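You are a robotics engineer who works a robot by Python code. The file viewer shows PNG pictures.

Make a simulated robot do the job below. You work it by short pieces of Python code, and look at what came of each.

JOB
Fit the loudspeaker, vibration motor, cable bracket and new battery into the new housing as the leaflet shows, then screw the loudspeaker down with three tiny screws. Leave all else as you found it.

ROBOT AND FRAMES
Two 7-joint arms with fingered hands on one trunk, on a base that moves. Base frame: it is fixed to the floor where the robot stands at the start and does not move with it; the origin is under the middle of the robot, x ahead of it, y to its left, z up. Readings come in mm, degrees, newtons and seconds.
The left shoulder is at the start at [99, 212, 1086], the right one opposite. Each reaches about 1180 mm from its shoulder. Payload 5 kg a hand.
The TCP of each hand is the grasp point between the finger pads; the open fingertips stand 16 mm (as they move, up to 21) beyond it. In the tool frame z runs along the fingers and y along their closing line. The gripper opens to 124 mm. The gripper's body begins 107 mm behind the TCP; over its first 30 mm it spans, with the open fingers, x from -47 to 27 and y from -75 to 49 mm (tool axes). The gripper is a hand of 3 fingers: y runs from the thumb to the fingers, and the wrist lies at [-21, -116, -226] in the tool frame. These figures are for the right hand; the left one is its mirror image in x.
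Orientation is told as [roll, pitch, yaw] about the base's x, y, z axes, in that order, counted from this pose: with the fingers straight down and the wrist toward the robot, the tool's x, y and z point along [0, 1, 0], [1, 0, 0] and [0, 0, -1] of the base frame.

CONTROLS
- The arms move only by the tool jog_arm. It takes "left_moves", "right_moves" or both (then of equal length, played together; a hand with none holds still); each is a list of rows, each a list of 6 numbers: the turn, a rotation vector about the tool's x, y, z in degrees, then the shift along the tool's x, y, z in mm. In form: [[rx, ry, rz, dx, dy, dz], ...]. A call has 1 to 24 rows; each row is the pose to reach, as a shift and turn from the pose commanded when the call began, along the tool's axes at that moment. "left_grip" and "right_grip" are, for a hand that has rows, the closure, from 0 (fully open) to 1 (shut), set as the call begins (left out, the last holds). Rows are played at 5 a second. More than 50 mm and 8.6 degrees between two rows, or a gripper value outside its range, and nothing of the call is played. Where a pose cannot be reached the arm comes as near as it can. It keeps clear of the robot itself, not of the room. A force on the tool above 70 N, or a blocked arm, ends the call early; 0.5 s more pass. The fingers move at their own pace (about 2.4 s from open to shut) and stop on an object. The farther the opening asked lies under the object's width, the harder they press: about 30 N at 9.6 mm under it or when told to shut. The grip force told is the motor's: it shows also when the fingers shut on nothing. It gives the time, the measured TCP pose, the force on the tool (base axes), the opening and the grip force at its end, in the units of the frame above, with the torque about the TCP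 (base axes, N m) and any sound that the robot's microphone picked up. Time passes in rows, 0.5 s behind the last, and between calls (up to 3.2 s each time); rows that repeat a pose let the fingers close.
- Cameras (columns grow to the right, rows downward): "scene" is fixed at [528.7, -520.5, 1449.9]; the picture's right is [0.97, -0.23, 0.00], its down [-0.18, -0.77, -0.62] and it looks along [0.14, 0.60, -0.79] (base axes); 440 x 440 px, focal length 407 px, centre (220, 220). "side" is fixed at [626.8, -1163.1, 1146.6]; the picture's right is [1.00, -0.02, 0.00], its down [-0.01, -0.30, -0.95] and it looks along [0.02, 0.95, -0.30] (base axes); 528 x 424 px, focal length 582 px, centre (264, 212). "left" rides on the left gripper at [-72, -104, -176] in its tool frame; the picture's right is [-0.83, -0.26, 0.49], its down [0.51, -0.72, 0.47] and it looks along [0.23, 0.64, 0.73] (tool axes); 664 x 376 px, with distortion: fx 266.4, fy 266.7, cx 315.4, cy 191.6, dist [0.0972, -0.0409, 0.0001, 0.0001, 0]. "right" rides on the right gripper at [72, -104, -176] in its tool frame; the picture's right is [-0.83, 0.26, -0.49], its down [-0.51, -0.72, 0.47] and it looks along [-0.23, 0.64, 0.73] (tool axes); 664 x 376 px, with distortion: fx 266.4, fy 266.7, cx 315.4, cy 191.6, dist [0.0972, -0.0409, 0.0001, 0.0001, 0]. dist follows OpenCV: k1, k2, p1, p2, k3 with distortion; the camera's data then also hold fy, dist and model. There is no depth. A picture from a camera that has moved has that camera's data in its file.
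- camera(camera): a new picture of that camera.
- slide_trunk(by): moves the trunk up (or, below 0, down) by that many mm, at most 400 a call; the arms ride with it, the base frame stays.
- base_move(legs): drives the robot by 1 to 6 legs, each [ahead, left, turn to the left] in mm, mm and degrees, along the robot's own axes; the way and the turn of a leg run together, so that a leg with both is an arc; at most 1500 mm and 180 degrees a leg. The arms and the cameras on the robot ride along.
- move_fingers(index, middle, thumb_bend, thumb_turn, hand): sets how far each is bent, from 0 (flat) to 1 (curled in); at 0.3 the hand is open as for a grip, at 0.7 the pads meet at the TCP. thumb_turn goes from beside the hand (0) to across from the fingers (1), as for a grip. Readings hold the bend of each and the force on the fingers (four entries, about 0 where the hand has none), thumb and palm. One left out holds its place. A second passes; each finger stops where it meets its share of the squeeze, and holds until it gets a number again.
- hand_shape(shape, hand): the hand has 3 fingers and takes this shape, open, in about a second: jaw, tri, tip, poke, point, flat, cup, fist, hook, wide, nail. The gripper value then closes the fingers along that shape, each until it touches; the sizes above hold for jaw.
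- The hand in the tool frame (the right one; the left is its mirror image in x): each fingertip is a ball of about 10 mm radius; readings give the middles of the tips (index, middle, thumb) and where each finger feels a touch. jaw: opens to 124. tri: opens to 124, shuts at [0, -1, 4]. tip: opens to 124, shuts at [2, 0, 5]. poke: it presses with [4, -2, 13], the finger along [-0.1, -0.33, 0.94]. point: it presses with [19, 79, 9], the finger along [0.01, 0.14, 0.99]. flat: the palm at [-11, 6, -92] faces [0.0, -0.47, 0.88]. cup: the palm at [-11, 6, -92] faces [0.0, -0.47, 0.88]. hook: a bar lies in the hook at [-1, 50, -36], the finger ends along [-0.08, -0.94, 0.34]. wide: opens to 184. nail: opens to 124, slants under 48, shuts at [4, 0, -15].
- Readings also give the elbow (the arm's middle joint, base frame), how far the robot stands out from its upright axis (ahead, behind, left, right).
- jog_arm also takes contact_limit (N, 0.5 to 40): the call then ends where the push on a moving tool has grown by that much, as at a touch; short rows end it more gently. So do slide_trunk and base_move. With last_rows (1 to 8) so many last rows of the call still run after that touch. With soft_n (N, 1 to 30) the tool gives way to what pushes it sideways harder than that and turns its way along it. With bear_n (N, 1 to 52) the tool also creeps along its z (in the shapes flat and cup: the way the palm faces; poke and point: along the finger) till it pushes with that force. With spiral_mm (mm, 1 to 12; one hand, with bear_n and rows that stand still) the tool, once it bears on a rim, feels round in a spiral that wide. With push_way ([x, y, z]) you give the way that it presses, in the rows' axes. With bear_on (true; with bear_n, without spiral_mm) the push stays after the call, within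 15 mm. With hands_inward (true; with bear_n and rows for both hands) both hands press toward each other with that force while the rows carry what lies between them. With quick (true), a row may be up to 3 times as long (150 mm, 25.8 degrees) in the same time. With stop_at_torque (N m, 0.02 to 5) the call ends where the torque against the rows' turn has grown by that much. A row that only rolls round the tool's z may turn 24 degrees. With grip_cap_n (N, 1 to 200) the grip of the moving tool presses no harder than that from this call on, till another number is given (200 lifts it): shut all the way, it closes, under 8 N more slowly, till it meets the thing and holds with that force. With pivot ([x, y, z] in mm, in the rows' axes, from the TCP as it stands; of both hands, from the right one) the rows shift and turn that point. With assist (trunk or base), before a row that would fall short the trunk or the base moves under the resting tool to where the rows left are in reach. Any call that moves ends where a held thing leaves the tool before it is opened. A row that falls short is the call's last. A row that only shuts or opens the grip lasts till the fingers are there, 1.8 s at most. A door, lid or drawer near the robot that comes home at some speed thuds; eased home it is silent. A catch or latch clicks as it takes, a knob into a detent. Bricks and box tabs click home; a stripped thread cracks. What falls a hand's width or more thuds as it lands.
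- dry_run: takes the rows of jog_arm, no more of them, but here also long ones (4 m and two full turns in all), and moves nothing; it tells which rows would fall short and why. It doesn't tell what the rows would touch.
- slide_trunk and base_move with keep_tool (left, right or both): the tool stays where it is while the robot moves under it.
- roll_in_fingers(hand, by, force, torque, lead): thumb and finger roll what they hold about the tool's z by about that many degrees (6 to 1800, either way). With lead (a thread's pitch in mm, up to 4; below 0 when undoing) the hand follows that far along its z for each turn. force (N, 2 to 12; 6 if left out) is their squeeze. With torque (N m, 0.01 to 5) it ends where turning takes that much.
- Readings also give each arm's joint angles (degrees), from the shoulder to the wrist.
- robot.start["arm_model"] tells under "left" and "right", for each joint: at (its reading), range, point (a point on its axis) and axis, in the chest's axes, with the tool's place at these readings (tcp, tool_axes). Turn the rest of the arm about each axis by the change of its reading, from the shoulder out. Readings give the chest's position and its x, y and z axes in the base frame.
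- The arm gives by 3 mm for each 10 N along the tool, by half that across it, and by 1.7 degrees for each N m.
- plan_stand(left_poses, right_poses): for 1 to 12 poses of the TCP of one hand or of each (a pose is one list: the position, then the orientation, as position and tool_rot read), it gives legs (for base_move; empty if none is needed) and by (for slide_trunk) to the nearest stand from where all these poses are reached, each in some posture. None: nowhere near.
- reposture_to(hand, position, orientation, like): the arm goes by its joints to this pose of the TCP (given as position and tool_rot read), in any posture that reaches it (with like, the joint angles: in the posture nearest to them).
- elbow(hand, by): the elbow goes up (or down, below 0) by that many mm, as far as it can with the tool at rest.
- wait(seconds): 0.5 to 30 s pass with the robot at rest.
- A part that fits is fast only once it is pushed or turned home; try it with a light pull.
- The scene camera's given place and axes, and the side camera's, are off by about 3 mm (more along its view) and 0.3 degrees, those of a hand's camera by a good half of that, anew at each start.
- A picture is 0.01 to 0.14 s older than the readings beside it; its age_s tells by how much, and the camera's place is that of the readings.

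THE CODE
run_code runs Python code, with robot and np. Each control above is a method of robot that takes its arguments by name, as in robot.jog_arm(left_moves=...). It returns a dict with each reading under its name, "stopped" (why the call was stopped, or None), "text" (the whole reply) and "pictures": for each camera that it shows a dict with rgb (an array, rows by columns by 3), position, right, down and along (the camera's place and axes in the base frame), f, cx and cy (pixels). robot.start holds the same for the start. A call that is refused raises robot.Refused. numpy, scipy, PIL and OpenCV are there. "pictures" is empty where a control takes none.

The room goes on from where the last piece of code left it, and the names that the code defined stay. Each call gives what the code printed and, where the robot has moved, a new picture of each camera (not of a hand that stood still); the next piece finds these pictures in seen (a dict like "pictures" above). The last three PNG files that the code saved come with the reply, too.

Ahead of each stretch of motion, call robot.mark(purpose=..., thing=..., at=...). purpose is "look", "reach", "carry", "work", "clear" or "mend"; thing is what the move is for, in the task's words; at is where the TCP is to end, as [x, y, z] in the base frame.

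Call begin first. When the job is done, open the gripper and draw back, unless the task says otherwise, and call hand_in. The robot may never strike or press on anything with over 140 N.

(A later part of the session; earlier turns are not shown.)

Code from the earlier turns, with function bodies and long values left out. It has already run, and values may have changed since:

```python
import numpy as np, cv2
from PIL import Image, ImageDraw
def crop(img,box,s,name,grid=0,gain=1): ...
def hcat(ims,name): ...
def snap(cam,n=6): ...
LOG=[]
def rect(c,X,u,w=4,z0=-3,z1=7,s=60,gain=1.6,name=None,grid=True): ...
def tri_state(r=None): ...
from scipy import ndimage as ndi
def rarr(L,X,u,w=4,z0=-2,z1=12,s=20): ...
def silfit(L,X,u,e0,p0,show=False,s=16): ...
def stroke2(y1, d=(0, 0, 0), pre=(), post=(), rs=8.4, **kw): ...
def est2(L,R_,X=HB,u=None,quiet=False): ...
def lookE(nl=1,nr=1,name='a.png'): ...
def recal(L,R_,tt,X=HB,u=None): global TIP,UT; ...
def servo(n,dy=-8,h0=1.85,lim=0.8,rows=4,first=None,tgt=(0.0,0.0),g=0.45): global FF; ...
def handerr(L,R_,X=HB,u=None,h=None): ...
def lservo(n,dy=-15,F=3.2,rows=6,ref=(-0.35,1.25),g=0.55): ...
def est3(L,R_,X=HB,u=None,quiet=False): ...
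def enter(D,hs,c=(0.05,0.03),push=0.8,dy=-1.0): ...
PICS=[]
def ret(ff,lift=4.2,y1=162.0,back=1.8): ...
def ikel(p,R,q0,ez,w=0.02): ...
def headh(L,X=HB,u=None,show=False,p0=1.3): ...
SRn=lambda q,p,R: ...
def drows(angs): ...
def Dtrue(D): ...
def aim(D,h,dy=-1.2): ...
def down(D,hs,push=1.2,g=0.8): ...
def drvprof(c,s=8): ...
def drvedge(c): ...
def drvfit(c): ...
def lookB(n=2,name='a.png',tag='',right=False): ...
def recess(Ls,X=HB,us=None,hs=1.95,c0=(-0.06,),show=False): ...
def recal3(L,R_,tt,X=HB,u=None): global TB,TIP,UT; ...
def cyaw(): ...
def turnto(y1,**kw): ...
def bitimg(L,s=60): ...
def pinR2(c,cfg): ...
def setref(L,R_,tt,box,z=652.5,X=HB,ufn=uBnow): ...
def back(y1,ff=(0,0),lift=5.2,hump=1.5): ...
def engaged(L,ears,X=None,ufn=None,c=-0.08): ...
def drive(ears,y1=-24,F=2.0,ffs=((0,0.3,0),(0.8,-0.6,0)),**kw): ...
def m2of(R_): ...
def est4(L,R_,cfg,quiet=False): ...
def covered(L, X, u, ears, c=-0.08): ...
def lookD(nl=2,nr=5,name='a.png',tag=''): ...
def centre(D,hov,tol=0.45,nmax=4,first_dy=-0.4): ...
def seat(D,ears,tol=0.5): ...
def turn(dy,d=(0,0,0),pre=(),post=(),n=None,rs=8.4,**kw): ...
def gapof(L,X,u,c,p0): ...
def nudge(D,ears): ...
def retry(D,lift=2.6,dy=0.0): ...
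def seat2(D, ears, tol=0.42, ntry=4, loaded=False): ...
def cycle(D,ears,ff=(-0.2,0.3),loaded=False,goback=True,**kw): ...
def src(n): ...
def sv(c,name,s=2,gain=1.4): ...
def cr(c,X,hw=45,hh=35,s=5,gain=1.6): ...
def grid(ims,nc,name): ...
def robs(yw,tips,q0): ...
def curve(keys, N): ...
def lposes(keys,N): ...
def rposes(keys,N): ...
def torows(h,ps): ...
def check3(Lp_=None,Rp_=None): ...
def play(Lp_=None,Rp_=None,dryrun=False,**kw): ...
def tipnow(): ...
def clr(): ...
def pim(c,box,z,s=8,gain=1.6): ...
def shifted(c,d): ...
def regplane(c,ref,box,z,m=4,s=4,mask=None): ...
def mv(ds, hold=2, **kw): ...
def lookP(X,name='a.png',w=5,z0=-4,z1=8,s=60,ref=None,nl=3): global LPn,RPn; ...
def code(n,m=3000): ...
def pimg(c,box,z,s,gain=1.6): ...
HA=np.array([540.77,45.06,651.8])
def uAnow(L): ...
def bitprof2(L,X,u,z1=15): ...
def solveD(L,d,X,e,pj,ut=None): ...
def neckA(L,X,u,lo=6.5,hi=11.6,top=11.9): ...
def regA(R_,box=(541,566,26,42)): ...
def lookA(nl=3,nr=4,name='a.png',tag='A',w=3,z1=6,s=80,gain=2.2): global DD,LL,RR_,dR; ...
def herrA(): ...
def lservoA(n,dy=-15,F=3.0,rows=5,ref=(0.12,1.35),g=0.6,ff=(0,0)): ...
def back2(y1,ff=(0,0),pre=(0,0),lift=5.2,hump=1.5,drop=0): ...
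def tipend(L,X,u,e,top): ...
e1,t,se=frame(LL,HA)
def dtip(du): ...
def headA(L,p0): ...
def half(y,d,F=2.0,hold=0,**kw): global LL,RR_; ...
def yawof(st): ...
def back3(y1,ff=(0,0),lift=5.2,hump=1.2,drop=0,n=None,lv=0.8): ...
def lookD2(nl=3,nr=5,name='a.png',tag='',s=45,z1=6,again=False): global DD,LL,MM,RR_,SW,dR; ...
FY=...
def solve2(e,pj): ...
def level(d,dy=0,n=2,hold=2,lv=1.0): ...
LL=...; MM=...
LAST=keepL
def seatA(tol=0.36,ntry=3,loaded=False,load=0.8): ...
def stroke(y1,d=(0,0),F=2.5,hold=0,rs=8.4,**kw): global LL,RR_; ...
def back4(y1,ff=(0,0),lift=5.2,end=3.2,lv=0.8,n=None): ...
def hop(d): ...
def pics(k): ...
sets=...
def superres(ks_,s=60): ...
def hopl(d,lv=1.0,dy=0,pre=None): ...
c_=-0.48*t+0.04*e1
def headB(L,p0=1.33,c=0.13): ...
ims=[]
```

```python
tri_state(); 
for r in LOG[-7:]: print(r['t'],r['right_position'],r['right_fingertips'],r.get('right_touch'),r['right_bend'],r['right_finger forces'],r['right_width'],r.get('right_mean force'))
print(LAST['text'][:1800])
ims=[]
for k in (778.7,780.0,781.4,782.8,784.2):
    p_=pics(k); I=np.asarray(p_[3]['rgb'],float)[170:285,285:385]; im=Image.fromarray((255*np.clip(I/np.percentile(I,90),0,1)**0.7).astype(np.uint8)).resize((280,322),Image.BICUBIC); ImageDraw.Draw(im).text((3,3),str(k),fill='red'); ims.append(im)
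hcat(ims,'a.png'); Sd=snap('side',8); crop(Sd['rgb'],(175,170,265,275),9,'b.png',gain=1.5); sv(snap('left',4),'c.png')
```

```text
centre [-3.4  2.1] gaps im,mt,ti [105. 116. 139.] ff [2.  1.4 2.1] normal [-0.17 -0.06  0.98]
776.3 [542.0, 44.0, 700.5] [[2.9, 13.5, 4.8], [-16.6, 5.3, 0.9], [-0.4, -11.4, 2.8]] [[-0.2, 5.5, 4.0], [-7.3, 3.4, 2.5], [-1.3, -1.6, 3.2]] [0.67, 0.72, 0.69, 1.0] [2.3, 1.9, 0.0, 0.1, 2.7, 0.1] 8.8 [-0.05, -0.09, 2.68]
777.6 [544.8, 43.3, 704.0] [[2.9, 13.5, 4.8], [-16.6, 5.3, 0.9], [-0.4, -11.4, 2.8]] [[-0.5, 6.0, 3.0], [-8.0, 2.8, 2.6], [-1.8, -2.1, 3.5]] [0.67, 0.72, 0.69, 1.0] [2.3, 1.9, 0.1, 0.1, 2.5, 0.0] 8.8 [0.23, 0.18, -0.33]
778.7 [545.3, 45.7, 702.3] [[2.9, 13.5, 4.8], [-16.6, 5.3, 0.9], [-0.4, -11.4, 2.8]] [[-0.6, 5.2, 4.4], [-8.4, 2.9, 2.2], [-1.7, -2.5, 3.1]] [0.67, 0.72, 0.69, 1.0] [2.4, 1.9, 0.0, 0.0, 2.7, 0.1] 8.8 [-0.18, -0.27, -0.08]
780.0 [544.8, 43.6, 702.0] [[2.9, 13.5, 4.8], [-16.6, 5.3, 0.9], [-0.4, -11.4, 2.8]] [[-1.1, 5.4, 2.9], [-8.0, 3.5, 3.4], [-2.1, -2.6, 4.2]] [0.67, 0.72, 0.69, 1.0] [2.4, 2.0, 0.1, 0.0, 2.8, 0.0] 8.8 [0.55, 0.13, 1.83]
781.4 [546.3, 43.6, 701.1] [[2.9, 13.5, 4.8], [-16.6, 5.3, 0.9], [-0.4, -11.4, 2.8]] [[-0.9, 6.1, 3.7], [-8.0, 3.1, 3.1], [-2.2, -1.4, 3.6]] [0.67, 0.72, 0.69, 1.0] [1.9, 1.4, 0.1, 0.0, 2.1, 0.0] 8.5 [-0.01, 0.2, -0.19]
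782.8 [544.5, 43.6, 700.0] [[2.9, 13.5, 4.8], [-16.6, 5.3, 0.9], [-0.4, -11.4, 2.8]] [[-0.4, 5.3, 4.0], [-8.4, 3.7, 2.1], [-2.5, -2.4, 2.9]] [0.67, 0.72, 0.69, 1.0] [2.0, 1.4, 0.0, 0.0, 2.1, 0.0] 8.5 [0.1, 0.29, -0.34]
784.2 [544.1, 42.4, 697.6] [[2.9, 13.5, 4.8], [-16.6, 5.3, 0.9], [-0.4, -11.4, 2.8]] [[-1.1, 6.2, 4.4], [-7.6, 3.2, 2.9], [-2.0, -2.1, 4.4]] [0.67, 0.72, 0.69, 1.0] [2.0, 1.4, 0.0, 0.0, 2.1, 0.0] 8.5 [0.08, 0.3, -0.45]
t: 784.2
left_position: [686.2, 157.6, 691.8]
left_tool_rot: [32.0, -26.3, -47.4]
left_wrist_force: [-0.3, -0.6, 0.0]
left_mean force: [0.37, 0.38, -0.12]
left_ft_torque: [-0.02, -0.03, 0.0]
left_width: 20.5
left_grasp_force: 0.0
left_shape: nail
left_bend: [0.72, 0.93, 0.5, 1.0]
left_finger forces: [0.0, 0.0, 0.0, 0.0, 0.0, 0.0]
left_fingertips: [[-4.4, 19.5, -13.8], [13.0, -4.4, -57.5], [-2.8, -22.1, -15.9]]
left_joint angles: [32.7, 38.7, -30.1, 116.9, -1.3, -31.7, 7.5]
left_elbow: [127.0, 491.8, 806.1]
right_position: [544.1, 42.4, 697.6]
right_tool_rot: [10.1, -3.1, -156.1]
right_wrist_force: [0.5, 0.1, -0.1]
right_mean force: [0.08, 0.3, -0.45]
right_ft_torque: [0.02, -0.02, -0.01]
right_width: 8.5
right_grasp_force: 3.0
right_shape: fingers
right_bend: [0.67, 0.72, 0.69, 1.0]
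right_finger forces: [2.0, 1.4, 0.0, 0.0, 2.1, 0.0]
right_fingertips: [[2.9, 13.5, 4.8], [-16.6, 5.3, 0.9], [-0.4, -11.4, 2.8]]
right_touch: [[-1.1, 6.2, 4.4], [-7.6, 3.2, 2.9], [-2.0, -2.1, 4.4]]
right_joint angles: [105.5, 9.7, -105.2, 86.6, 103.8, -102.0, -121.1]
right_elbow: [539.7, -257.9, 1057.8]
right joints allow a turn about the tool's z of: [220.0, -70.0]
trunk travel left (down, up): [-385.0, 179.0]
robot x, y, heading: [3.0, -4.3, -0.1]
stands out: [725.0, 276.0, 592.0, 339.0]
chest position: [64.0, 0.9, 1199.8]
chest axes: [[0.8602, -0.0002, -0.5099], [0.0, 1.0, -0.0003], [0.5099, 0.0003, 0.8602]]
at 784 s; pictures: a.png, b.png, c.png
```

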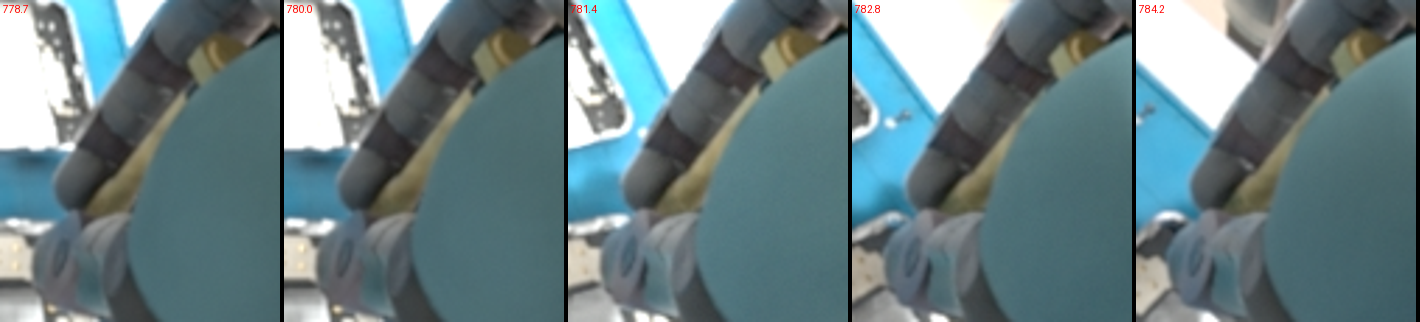

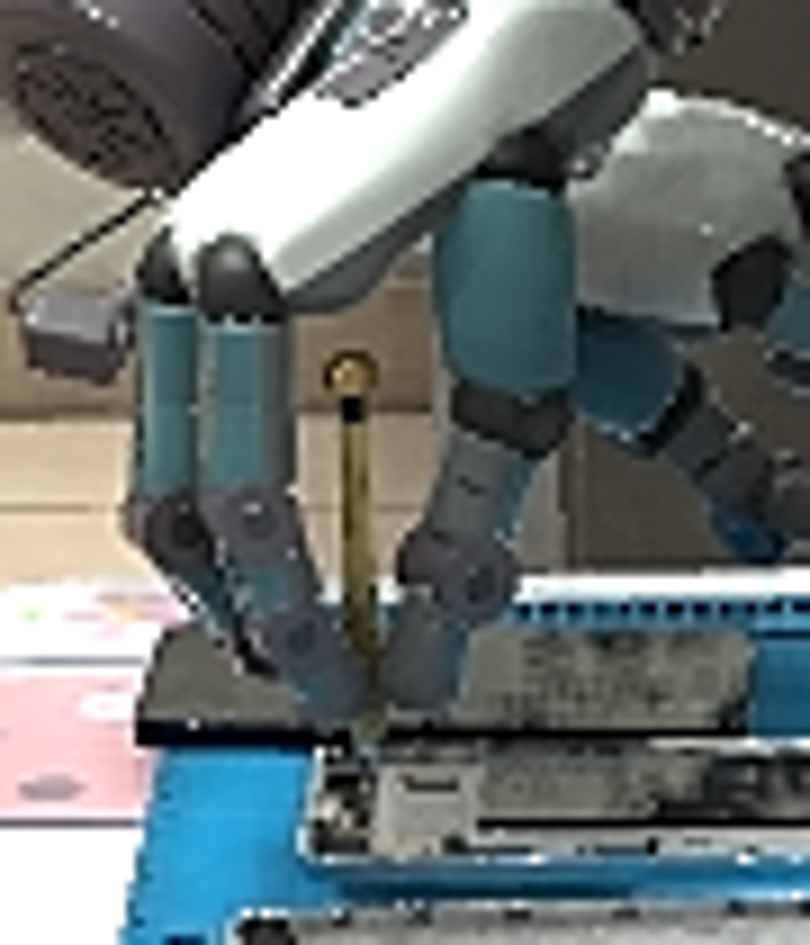

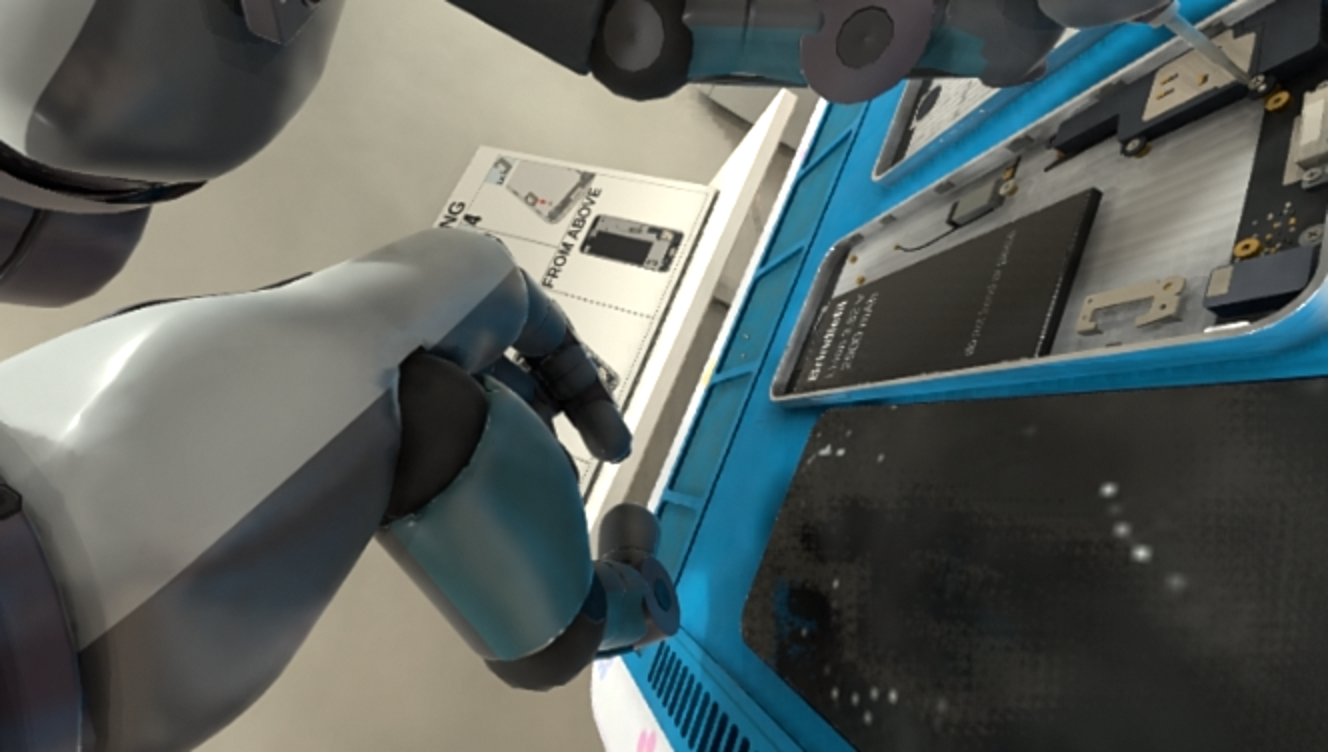

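```python
last=None
for r in LOG:
    if r['t']>265 and 'right_width' in r and r.get('right_shape')=='fingers':
        k=(r['right_width'],round(r['right_finger forces'][4]*2)/2)
        if last is None or k[0]!=last[0]: print(r['t'],r['right_width'],np.array(r['right_finger forces'])[[0,1,4]],r['right_bend'],r['right_fingertips'],round(yawof(r)%360))
        last=k
ims=[]
for k in (778.7,780.0,781.4,782.8,784.2,761.5,762.6,763.7,764.8,766.1,767.3,731.5):
    p_=pics(k); L=p_[2]; u=uAnow(L); e,pj,ln=neckA(L,HA,u); y=yawof(p_[3]['st'])%360
    I,a,b=rarr(L,HA,u,w=3,z0=0.3,z1=5.3,s=80); j=np.argmin(abs(a-e)); I=I[:,max(j-115,0):j+115].mean(2); im=Image.fromarray((255*np.clip((I-30)/70,0,1)).astype(np.uint8)).convert('RGB'); ImageDraw.Draw(im).text((3,3),'%.1f y%.0f'%(k,y),fill='red'); ims.append(im)
grid(ims,6,'a.png')
```

```text
268.4 3.9 [2.8 2.5 3.5] [0.65, 0.72, 0.7, 1.0] [[1.6, 15.4, 6.1], [-14.9, 3.5, 1.3], [2.1, -2.6, 1.5]] 60
269.8 3.7 [2.8 2.5 3.4] [0.65, 0.72, 0.7, 1.0] [[1.6, 15.4, 6.1], [-14.6, 4.2, 1.2], [2.1, -2.6, 1.5]] 59
271.7 3.3 [2.9 2.9 3.5] [0.65, 0.72, 0.7, 1.0] [[1.6, 15.4, 6.1], [-14.6, 4.2, 1.2], [2.1, -2.6, 1.5]] 59
274.7 3.2 [3.1 3.2 3.9] [0.65, 0.72, 0.7, 1.0] [[1.6, 15.4, 6.1], [-14.6, 4.2, 1.2], [2.1, -2.6, 1.5]] 59
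276.0 6.2 [0.7 1.6 2.3] [0.67, 0.71, 0.7, 1.0] [[2.9, 12.9, 5.1], [-15.2, 8.0, 3.2], [-0.6, -8.4, 3.5]] 59
277.3 9.4 [0.7 0.  0.8] [0.66, 0.71, 0.69, 1.0] [[2.9, 12.9, 5.1], [-16.1, 6.6, 3.3], [-0.5, -10.9, 3.7]] 59
279.0 7.2 [0.6 0.6 0.8] [0.66, 0.71, 0.71, 1.0] [[2.7, 12.5, 5.7], [-16.1, 6.6, 3.3], [0.8, -9.8, 2.9]] 59
280.8 10.7 [1.5 0.1 1.3] [0.66, 0.71, 0.7, 1.0] [[2.7, 12.5, 5.7], [-15.0, 7.0, 1.6], [-0.2, -11.4, 3.7]] 59
281.7 8.7 [4.3 1.8 4.8] [0.63, 0.71, 0.72, 1.0] [[2.2, 17.2, 6.8], [-15.0, 5.1, 2.3], [0.5, -5.8, 2.2]] 59
282.8 7.3 [5.8 1.9 6.2] [0.61, 0.66, 0.73, 1.0] [[2.0, 19.2, 7.1], [-15.2, 13.4, 7.8], [0.6, -2.4, 1.8]] 59
309.3 7.2 [5.9 2.1 6.2] [0.61, 0.66, 0.73, 1.0] [[2.0, 19.2, 7.1], [-15.2, 13.4, 7.8], [0.6, -2.4, 1.8]] 60
322.4 7.3 [5.8 2.4 6.5] [0.61, 0.66, 0.73, 1.0] [[2.0, 19.2, 7.1], [-15.2, 13.4, 7.8], [0.6, -2.4, 1.8]] 60
330.4 2.5 [1.1 2.8 2.7] [0.67, 0.67, 0.72, 1.0] [[2.6, 11.8, 4.7], [-17.2, 12.6, 6.7], [1.2, -4.7, 0.7]] 110
331.9 1.9 [1.6 2.5 2.6] [0.68, 0.67, 0.72, 1.0] [[2.4, 10.3, 5.0], [-17.2, 12.6, 6.7], [0.9, -4.6, 2.0]] 110
332.7 10.7 [0.  0.1 0.1] [0.68, 0.67, 0.69, 1.0] [[2.8, 11.6, 4.3], [-17.5, 11.9, 6.0], [-0.7, -13.9, 4.2]] 110
335.3 10.4 [0.  1.2 1.4] [0.69, 0.71, 0.68, 1.0] [[4.4, 11.3, 4.9], [-15.3, 6.4, 2.4], [-0.4, -14.3, 3.4]] 110
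336.2 8.6 [1.9 2.3 3. ] [0.68, 0.71, 0.69, 1.0] [[2.9, 13.2, 5.3], [-15.3, 7.8, 2.9], [0.6, -10.8, 2.7]] 110
337.5 8.7 [1.4 2.1 3.3] [0.68, 0.71, 0.69, 1.0] [[2.1, 11.9, 5.2], [-16.3, 6.5, 1.2], [0.6, -10.8, 2.7]] 110
338.5 8.6 [1.5 2.2 3.1] [0.68, 0.71, 0.69, 1.0] [[2.1, 11.9, 5.2], [-16.3, 6.5, 1.2], [0.6, -10.8, 2.7]] 110
404.1 8.5 [1.7 2.4 3. ] [0.68, 0.71, 0.69, 1.0] [[2.1, 11.9, 5.2], [-16.5, 5.9, 1.7], [0.6, -10.8, 2.7]] 142
406.3 8.4 [1.9 2.5 3.1] [0.68, 0.71, 0.69, 1.0] [[2.1, 11.9, 5.2], [-16.5, 5.9, 1.7], [0.6, -10.8, 2.7]] 120
407.6 8.5 [1.8 2.3 3.1] [0.68, 0.71, 0.69, 1.0] [[2.1, 11.9, 5.2], [-16.5, 5.9, 1.7], [0.6, -10.8, 2.7]] 120
417.5 8.4 [1.9 2.4 3. ] [0.68, 0.71, 0.69, 1.0] [[2.1, 11.9, 5.2], [-16.5, 5.9, 1.7], [0.6, -10.8, 2.7]] 117
418.6 8.5 [1.8 2.4 3.1] [0.68, 0.71, 0.69, 1.0] [[2.1, 11.9, 5.2], [-16.5, 5.9, 1.7], [0.6, -10.8, 2.7]] 113
423.3 8.4 [1.8 2.4 3.1] [0.68, 0.71, 0.69, 1.0] [[2.1, 11.9, 5.2], [-16.5, 5.9, 1.7], [0.6, -10.8, 2.7]] 97
424.5 8.5 [1.8 2.4 3.2] [0.68, 0.71, 0.69, 1.0] [[2.1, 11.9, 5.2], [-16.5, 5.9, 1.7], [0.6, -10.8, 2.7]] 89
470.7 8.4 [2.  2.6 3.3] [0.68, 0.71, 0.69, 1.0] [[2.1, 11.9, 5.2], [-16.5, 5.9, 1.7], [0.6, -10.8, 2.7]] 89
474.1 8.3 [2.1 2.8 2.9] [0.68, 0.71, 0.69, 1.0] [[2.1, 11.9, 5.2], [-16.5, 5.9, 1.7], [0.6, -10.8, 2.7]] 62
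477.5 8.4 [2.3 2.8 3.1] [0.68, 0.71, 0.69, 1.0] [[2.1, 11.9, 5.2], [-16.5, 5.9, 1.7], [0.6, -10.8, 2.7]] 32
479.2 8.1 [2.1 2.9 3. ] [0.68, 0.71, 0.69, 1.0] [[2.1, 11.9, 5.2], [-16.5, 5.9, 1.7], [0.6, -10.8, 2.7]] 16
480.9 8.2 [2.2 2.8 3. ] [0.68, 0.71, 0.69, 1.0] [[2.1, 11.9, 5.2], [-16.5, 5.9, 1.7], [0.6, -10.8, 2.7]] 1
496.3 8.3 [2.3 2.6 3.1] [0.68, 0.72, 0.69, 1.0] [[2.1, 11.9, 5.2], [-16.5, 5.9, 1.7], [0.6, -10.8, 2.7]] 343
501.4 8.2 [2.4 2.5 2.7] [0.68, 0.71, 0.69, 1.0] [[2.1, 11.9, 5.2], [-16.5, 5.9, 1.7], [0.6, -10.8, 2.7]] 163
505.3 8.1 [2.4 2.5 2.8] [0.68, 0.71, 0.69, 1.0] [[2.1, 11.9, 5.2], [-16.5, 5.9, 1.7], [0.6, -10.8, 2.7]] 161
506.5 8.2 [2.4 2.4 2.7] [0.68, 0.71, 0.69, 1.0] [[2.1, 11.9, 5.2], [-16.5, 5.9, 1.7], [0.6, -10.8, 2.7]] 151
538.7 8.3 [2.6 2.5 2.8] [0.68, 0.72, 0.69, 1.0] [[2.9, 13.5, 4.8], [-15.9, 5.0, 1.0], [0.6, -10.8, 2.7]] 335
557.2 8.6 [2.5 2.2 2.9] [0.67, 0.72, 0.69, 1.0] [[2.9, 13.5, 4.8], [-15.8, 4.6, 0.6], [0.6, -10.8, 2.7]] 336
579.4 8.5 [2.3 1.6 2.5] [0.67, 0.72, 0.69, 1.0] [[2.9, 13.5, 4.8], [-17.1, 5.2, 1.7], [-0.8, -10.9, 3.1]] 247
582.7 8.7 [2.3 1.8 2.6] [0.67, 0.72, 0.69, 1.0] [[2.9, 13.5, 4.8], [-17.1, 5.2, 1.7], [1.2, -10.5, 2.6]] 246
583.9 9.0 [2.3 1.8 2.5] [0.67, 0.72, 0.69, 1.0] [[2.9, 13.5, 4.8], [-17.1, 5.2, 1.7], [1.2, -10.5, 2.6]] 245
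593.5 8.5 [2.2 1.7 2.3] [0.67, 0.72, 0.69, 1.0] [[2.9, 13.5, 4.8], [-15.9, 5.4, 1.2], [1.2, -10.5, 2.6]] 110
597.3 8.6 [2.5 2.2 2.8] [0.67, 0.72, 0.69, 1.0] [[2.9, 13.5, 4.8], [-15.9, 5.4, 1.2], [1.2, -10.5, 2.6]] 336
618.9 8.7 [2.3 1.8 2.6] [0.67, 0.72, 0.69, 1.0] [[2.9, 13.5, 4.8], [-15.9, 5.4, 1.2], [1.2, -10.5, 2.6]] 247
620.4 8.8 [2.4 1.8 2.6] [0.67, 0.72, 0.69, 1.0] [[2.9, 13.5, 4.8], [-15.9, 5.4, 1.2], [1.2, -10.5, 2.6]] 247
622.2 8.5 [2.2 1.8 2.6] [0.67, 0.72, 0.69, 1.0] [[2.9, 13.5, 4.8], [-15.9, 5.4, 1.2], [1.2, -10.5, 2.6]] 246
624.9 8.6 [2.4 2.  2.8] [0.67, 0.72, 0.69, 1.0] [[2.9, 13.5, 4.8], [-15.9, 5.4, 1.2], [1.2, -10.5, 2.6]] 245
625.8 8.8 [2.3 2.  2.7] [0.67, 0.72, 0.69, 1.0] [[2.9, 13.5, 4.8], [-15.9, 5.5, 1.4], [1.2, -10.5, 2.6]] 246
634.6 8.5 [2.5 2.2 3. ] [0.67, 0.72, 0.69, 1.0] [[2.9, 13.5, 4.8], [-15.7, 5.1, 1.0], [1.2, -10.5, 2.6]] 336
640.0 8.8 [2.4 1.7 2.5] [0.67, 0.72, 0.69, 1.0] [[2.9, 13.5, 4.8], [-15.7, 5.1, 1.0], [1.2, -10.5, 2.6]] 246
674.5 8.9 [2.3 2.  2.4] [0.67, 0.72, 0.69, 1.0] [[2.9, 13.5, 4.8], [-15.9, 4.6, 1.4], [-0.4, -11.4, 2.8]] 50
679.0 8.8 [2.3 2.3 2.6] [0.67, 0.72, 0.69, 1.0] [[2.9, 13.5, 4.8], [-15.9, 4.9, 0.7], [-0.4, -11.4, 2.8]] 50
679.9 8.9 [2.3 1.9 2.4] [0.67, 0.72, 0.69, 1.0] [[2.9, 13.5, 4.8], [-15.9, 4.4, 2.3], [-0.4, -11.4, 2.8]] 50
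717.5 8.8 [2.3 2.1 2.4] [0.67, 0.72, 0.69, 1.0] [[2.9, 13.5, 4.8], [-15.7, 5.4, 2.0], [-0.4, -11.4, 2.8]] 164
731.5 8.9 [2.6 2.  2.8] [0.67, 0.72, 0.69, 1.0] [[2.9, 13.5, 4.8], [-16.6, 5.3, 0.9], [-0.4, -11.4, 2.8]] 336
744.9 8.8 [2.7 2.  2.9] [0.67, 0.72, 0.69, 1.0] [[2.9, 13.5, 4.8], [-16.6, 5.3, 0.9], [-0.4, -11.4, 2.8]] 111
749.8 8.9 [2.5 1.6 2.6] [0.67, 0.72, 0.69, 1.0] [[2.9, 13.5, 4.8], [-16.6, 5.3, 0.9], [-0.4, -11.4, 2.8]] 246
754.6 8.8 [2.6 1.8 2.7] [0.67, 0.72, 0.69, 1.0] [[2.9, 13.5, 4.8], [-16.6, 5.3, 0.9], [-0.4, -11.4, 2.8]] 246
755.5 8.9 [2.3 1.9 2.7] [0.67, 0.72, 0.69, 1.0] [[2.9, 13.5, 4.8], [-16.6, 5.3, 0.9], [-0.4, -11.4, 2.8]] 246
761.5 8.8 [2.5 2.  2.8] [0.67, 0.72, 0.69, 1.0] [[2.9, 13.5, 4.8], [-16.6, 5.3, 0.9], [-0.4, -11.4, 2.8]] 246
781.4 8.5 [1.9 1.4 2.1] [0.67, 0.72, 0.69, 1.0] [[2.9, 13.5, 4.8], [-16.6, 5.3, 0.9], [-0.4, -11.4, 2.8]] 232
at 784 s; pictures: a.png
```

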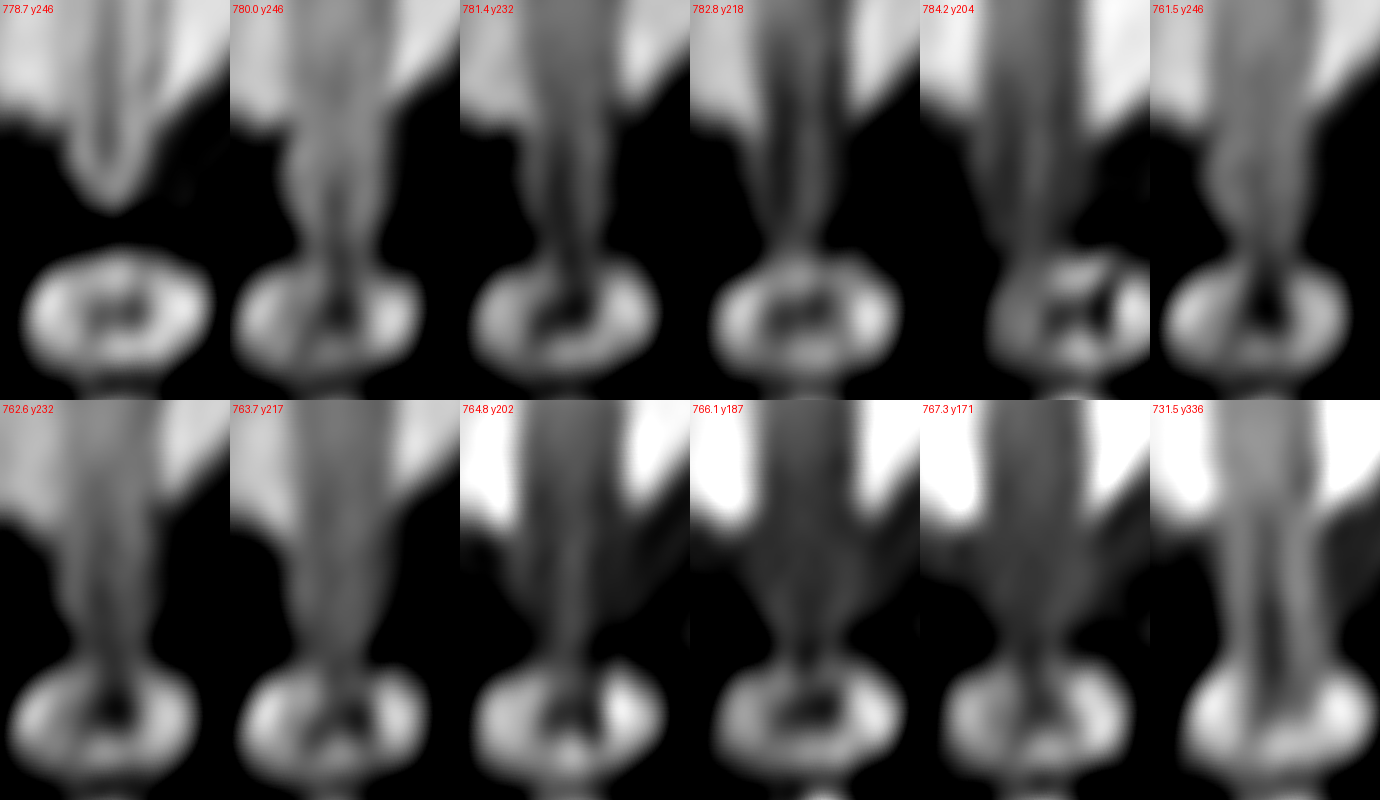

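```python
import time
L=snap('left',10); R_=snap('right',10)
u=uAnow(L); print(u, neckA(L,HA,u), headB(L), headA(L,1.35), m2of(R_))
im=rect(L,HA,u,w=5,z0=-4,z1=10,s=60,gain=2.0,name='a.png')
sv(R_,'b.png',2,1.4); sv(L,'c.png',2,1.4)
print(LAST['text'])
```

```text
[630.3   43.29] (np.float64(-0.40729395872269947), np.float64(1.569999999999994), np.float64(0.01650510135965939)) [ 1.31 -3.47  4.77] [ 1.3  -2.96  4.26] 2.0737123023075537
t: 784.2
left_position: [686.2, 157.6, 691.8]
left_tool_rot: [32.0, -26.3, -47.4]
left_wrist_force: [-0.3, -0.6, 0.0]
left_mean force: [0.37, 0.38, -0.12]
left_ft_torque: [-0.02, -0.03, 0.0]
left_width: 20.5
left_grasp_force: 0.0
left_shape: nail
left_bend: [0.72, 0.93, 0.5, 1.0]
left_finger forces: [0.0, 0.0, 0.0, 0.0, 0.0, 0.0]
left_fingertips: [[-4.4, 19.5, -13.8], [13.0, -4.4, -57.5], [-2.8, -22.1, -15.9]]
left_joint angles: [32.7, 38.7, -30.1, 116.9, -1.3, -31.7, 7.5]
left_elbow: [127.0, 491.8, 806.1]
right_position: [544.1, 42.4, 697.6]
right_tool_rot: [10.1, -3.1, -156.1]
right_wrist_force: [0.5, 0.1, -0.1]
right_mean force: [0.08, 0.3, -0.45]
right_ft_torque: [0.02, -0.02, -0.01]
right_width: 8.5
right_grasp_force: 3.0
right_shape: fingers
right_bend: [0.67, 0.72, 0.69, 1.0]
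right_finger forces: [2.0, 1.4, 0.0, 0.0, 2.1, 0.0]
right_fingertips: [[2.9, 13.5, 4.8], [-16.6, 5.3, 0.9], [-0.4, -11.4, 2.8]]
right_touch: [[-1.1, 6.2, 4.4], [-7.6, 3.2, 2.9], [-2.0, -2.1, 4.4]]
right_joint angles: [105.5, 9.7, -105.2, 86.6, 103.8, -102.0, -121.1]
right_elbow: [539.7, -257.9, 1057.8]
right joints allow a turn about the tool's z of: [220.0, -70.0]
trunk travel left (down, up): [-385.0, 179.0]
robot x, y, heading: [3.0, -4.3, -0.1]
stands out: [725.0, 276.0, 592.0, 339.0]
chest position: [64.0, 0.9, 1199.8]
chest axes: [[0.8602, -0.0002, -0.5099], [0.0, 1.0, -0.0003], [0.5099, 0.0003, 0.8602]]
at 784 s; pictures: a.png, b.png, c.png
```

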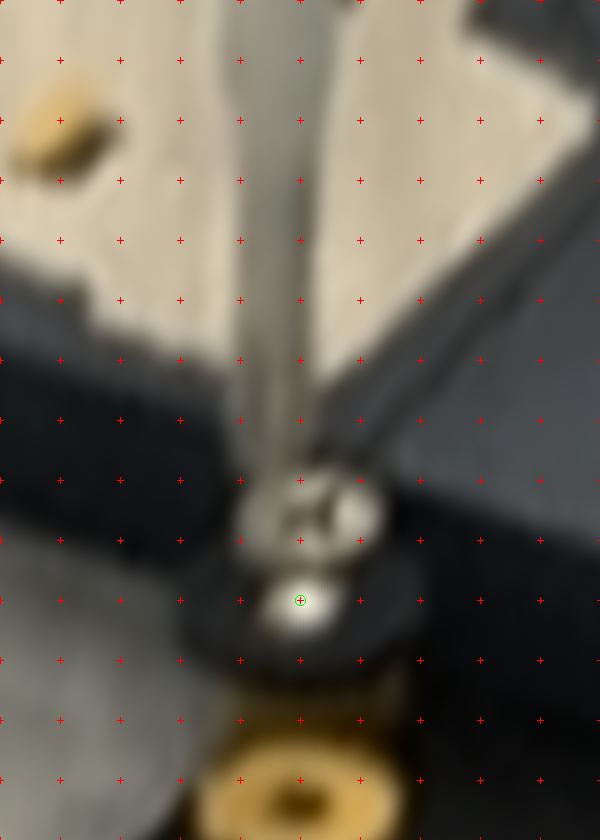

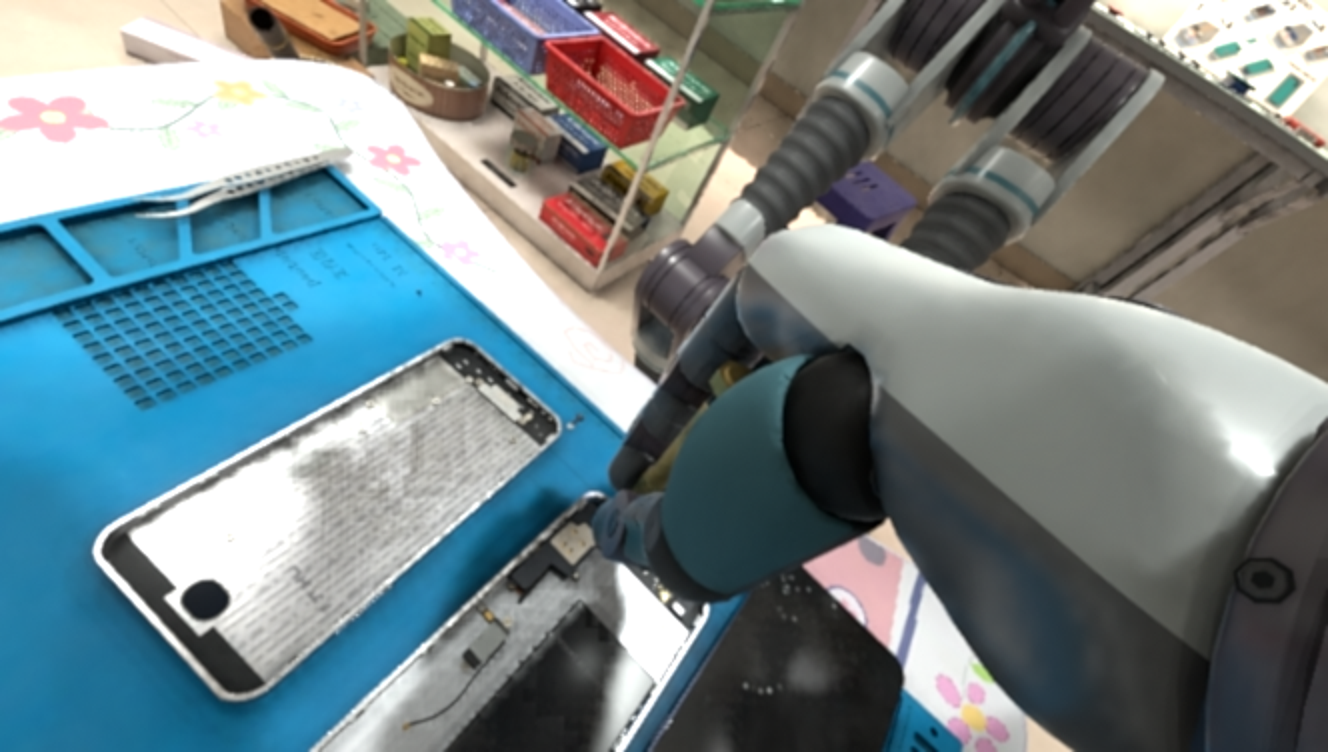

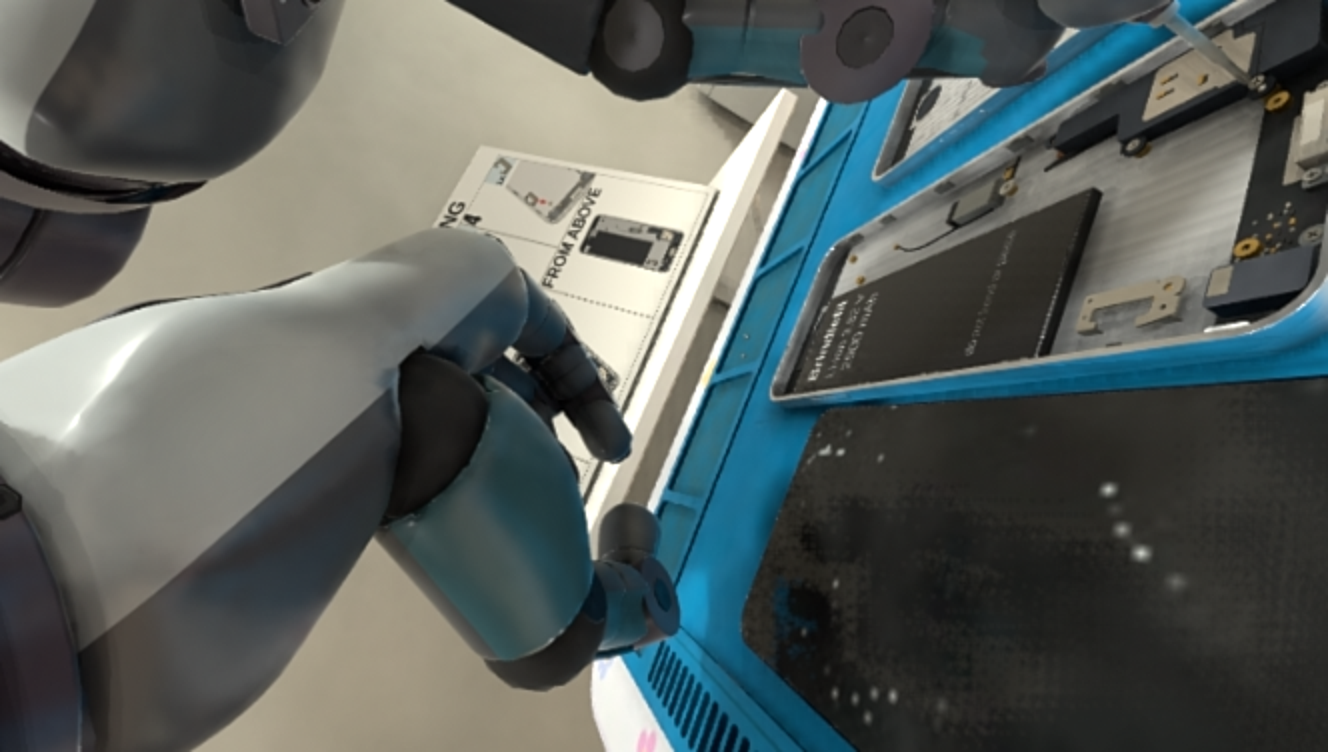

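```python
def tile(ids,name,s=50,z1=5,z0=-1,w=2,gain=2.2,cols=8):
    ims=[]
    for i in ids:
        L=PICS[i][2]; u=uAnow(L); im=rect(L,HA,u,w=w,z0=z0,z1=z1,s=s,gain=gain); e,pj,ln=neckA(L,HA,u)
        d=ImageDraw.Draw(im); d.text((3,3),'%d %.1f\ne%.2f p%.2f'%(i,PICS[i][0],e,pj),fill='blue'); ims.append(im)
    W,Hh=ims[0].size; rows=(len(ims)+cols-1)//cols; out=Image.new('RGB',(W*min(cols,len(ims)),Hh*rows))
    for k,im in enumerate(ims): out.paste(im,((k%cols)*W,(k//cols)*Hh))
    out.save(name)
tile([96,97,98,99,100,101,102,103,104,105,106,108,109,111,112,113,114,115,116,117,118],'a.png',cols=7)
tile([119,120,121,122,125,129,130,131,132,133,134,135,136,137,138,139,140,141,142,143,144],'b.png',cols=7)
```

```text
at 784 s; pictures: a.png, b.png
```

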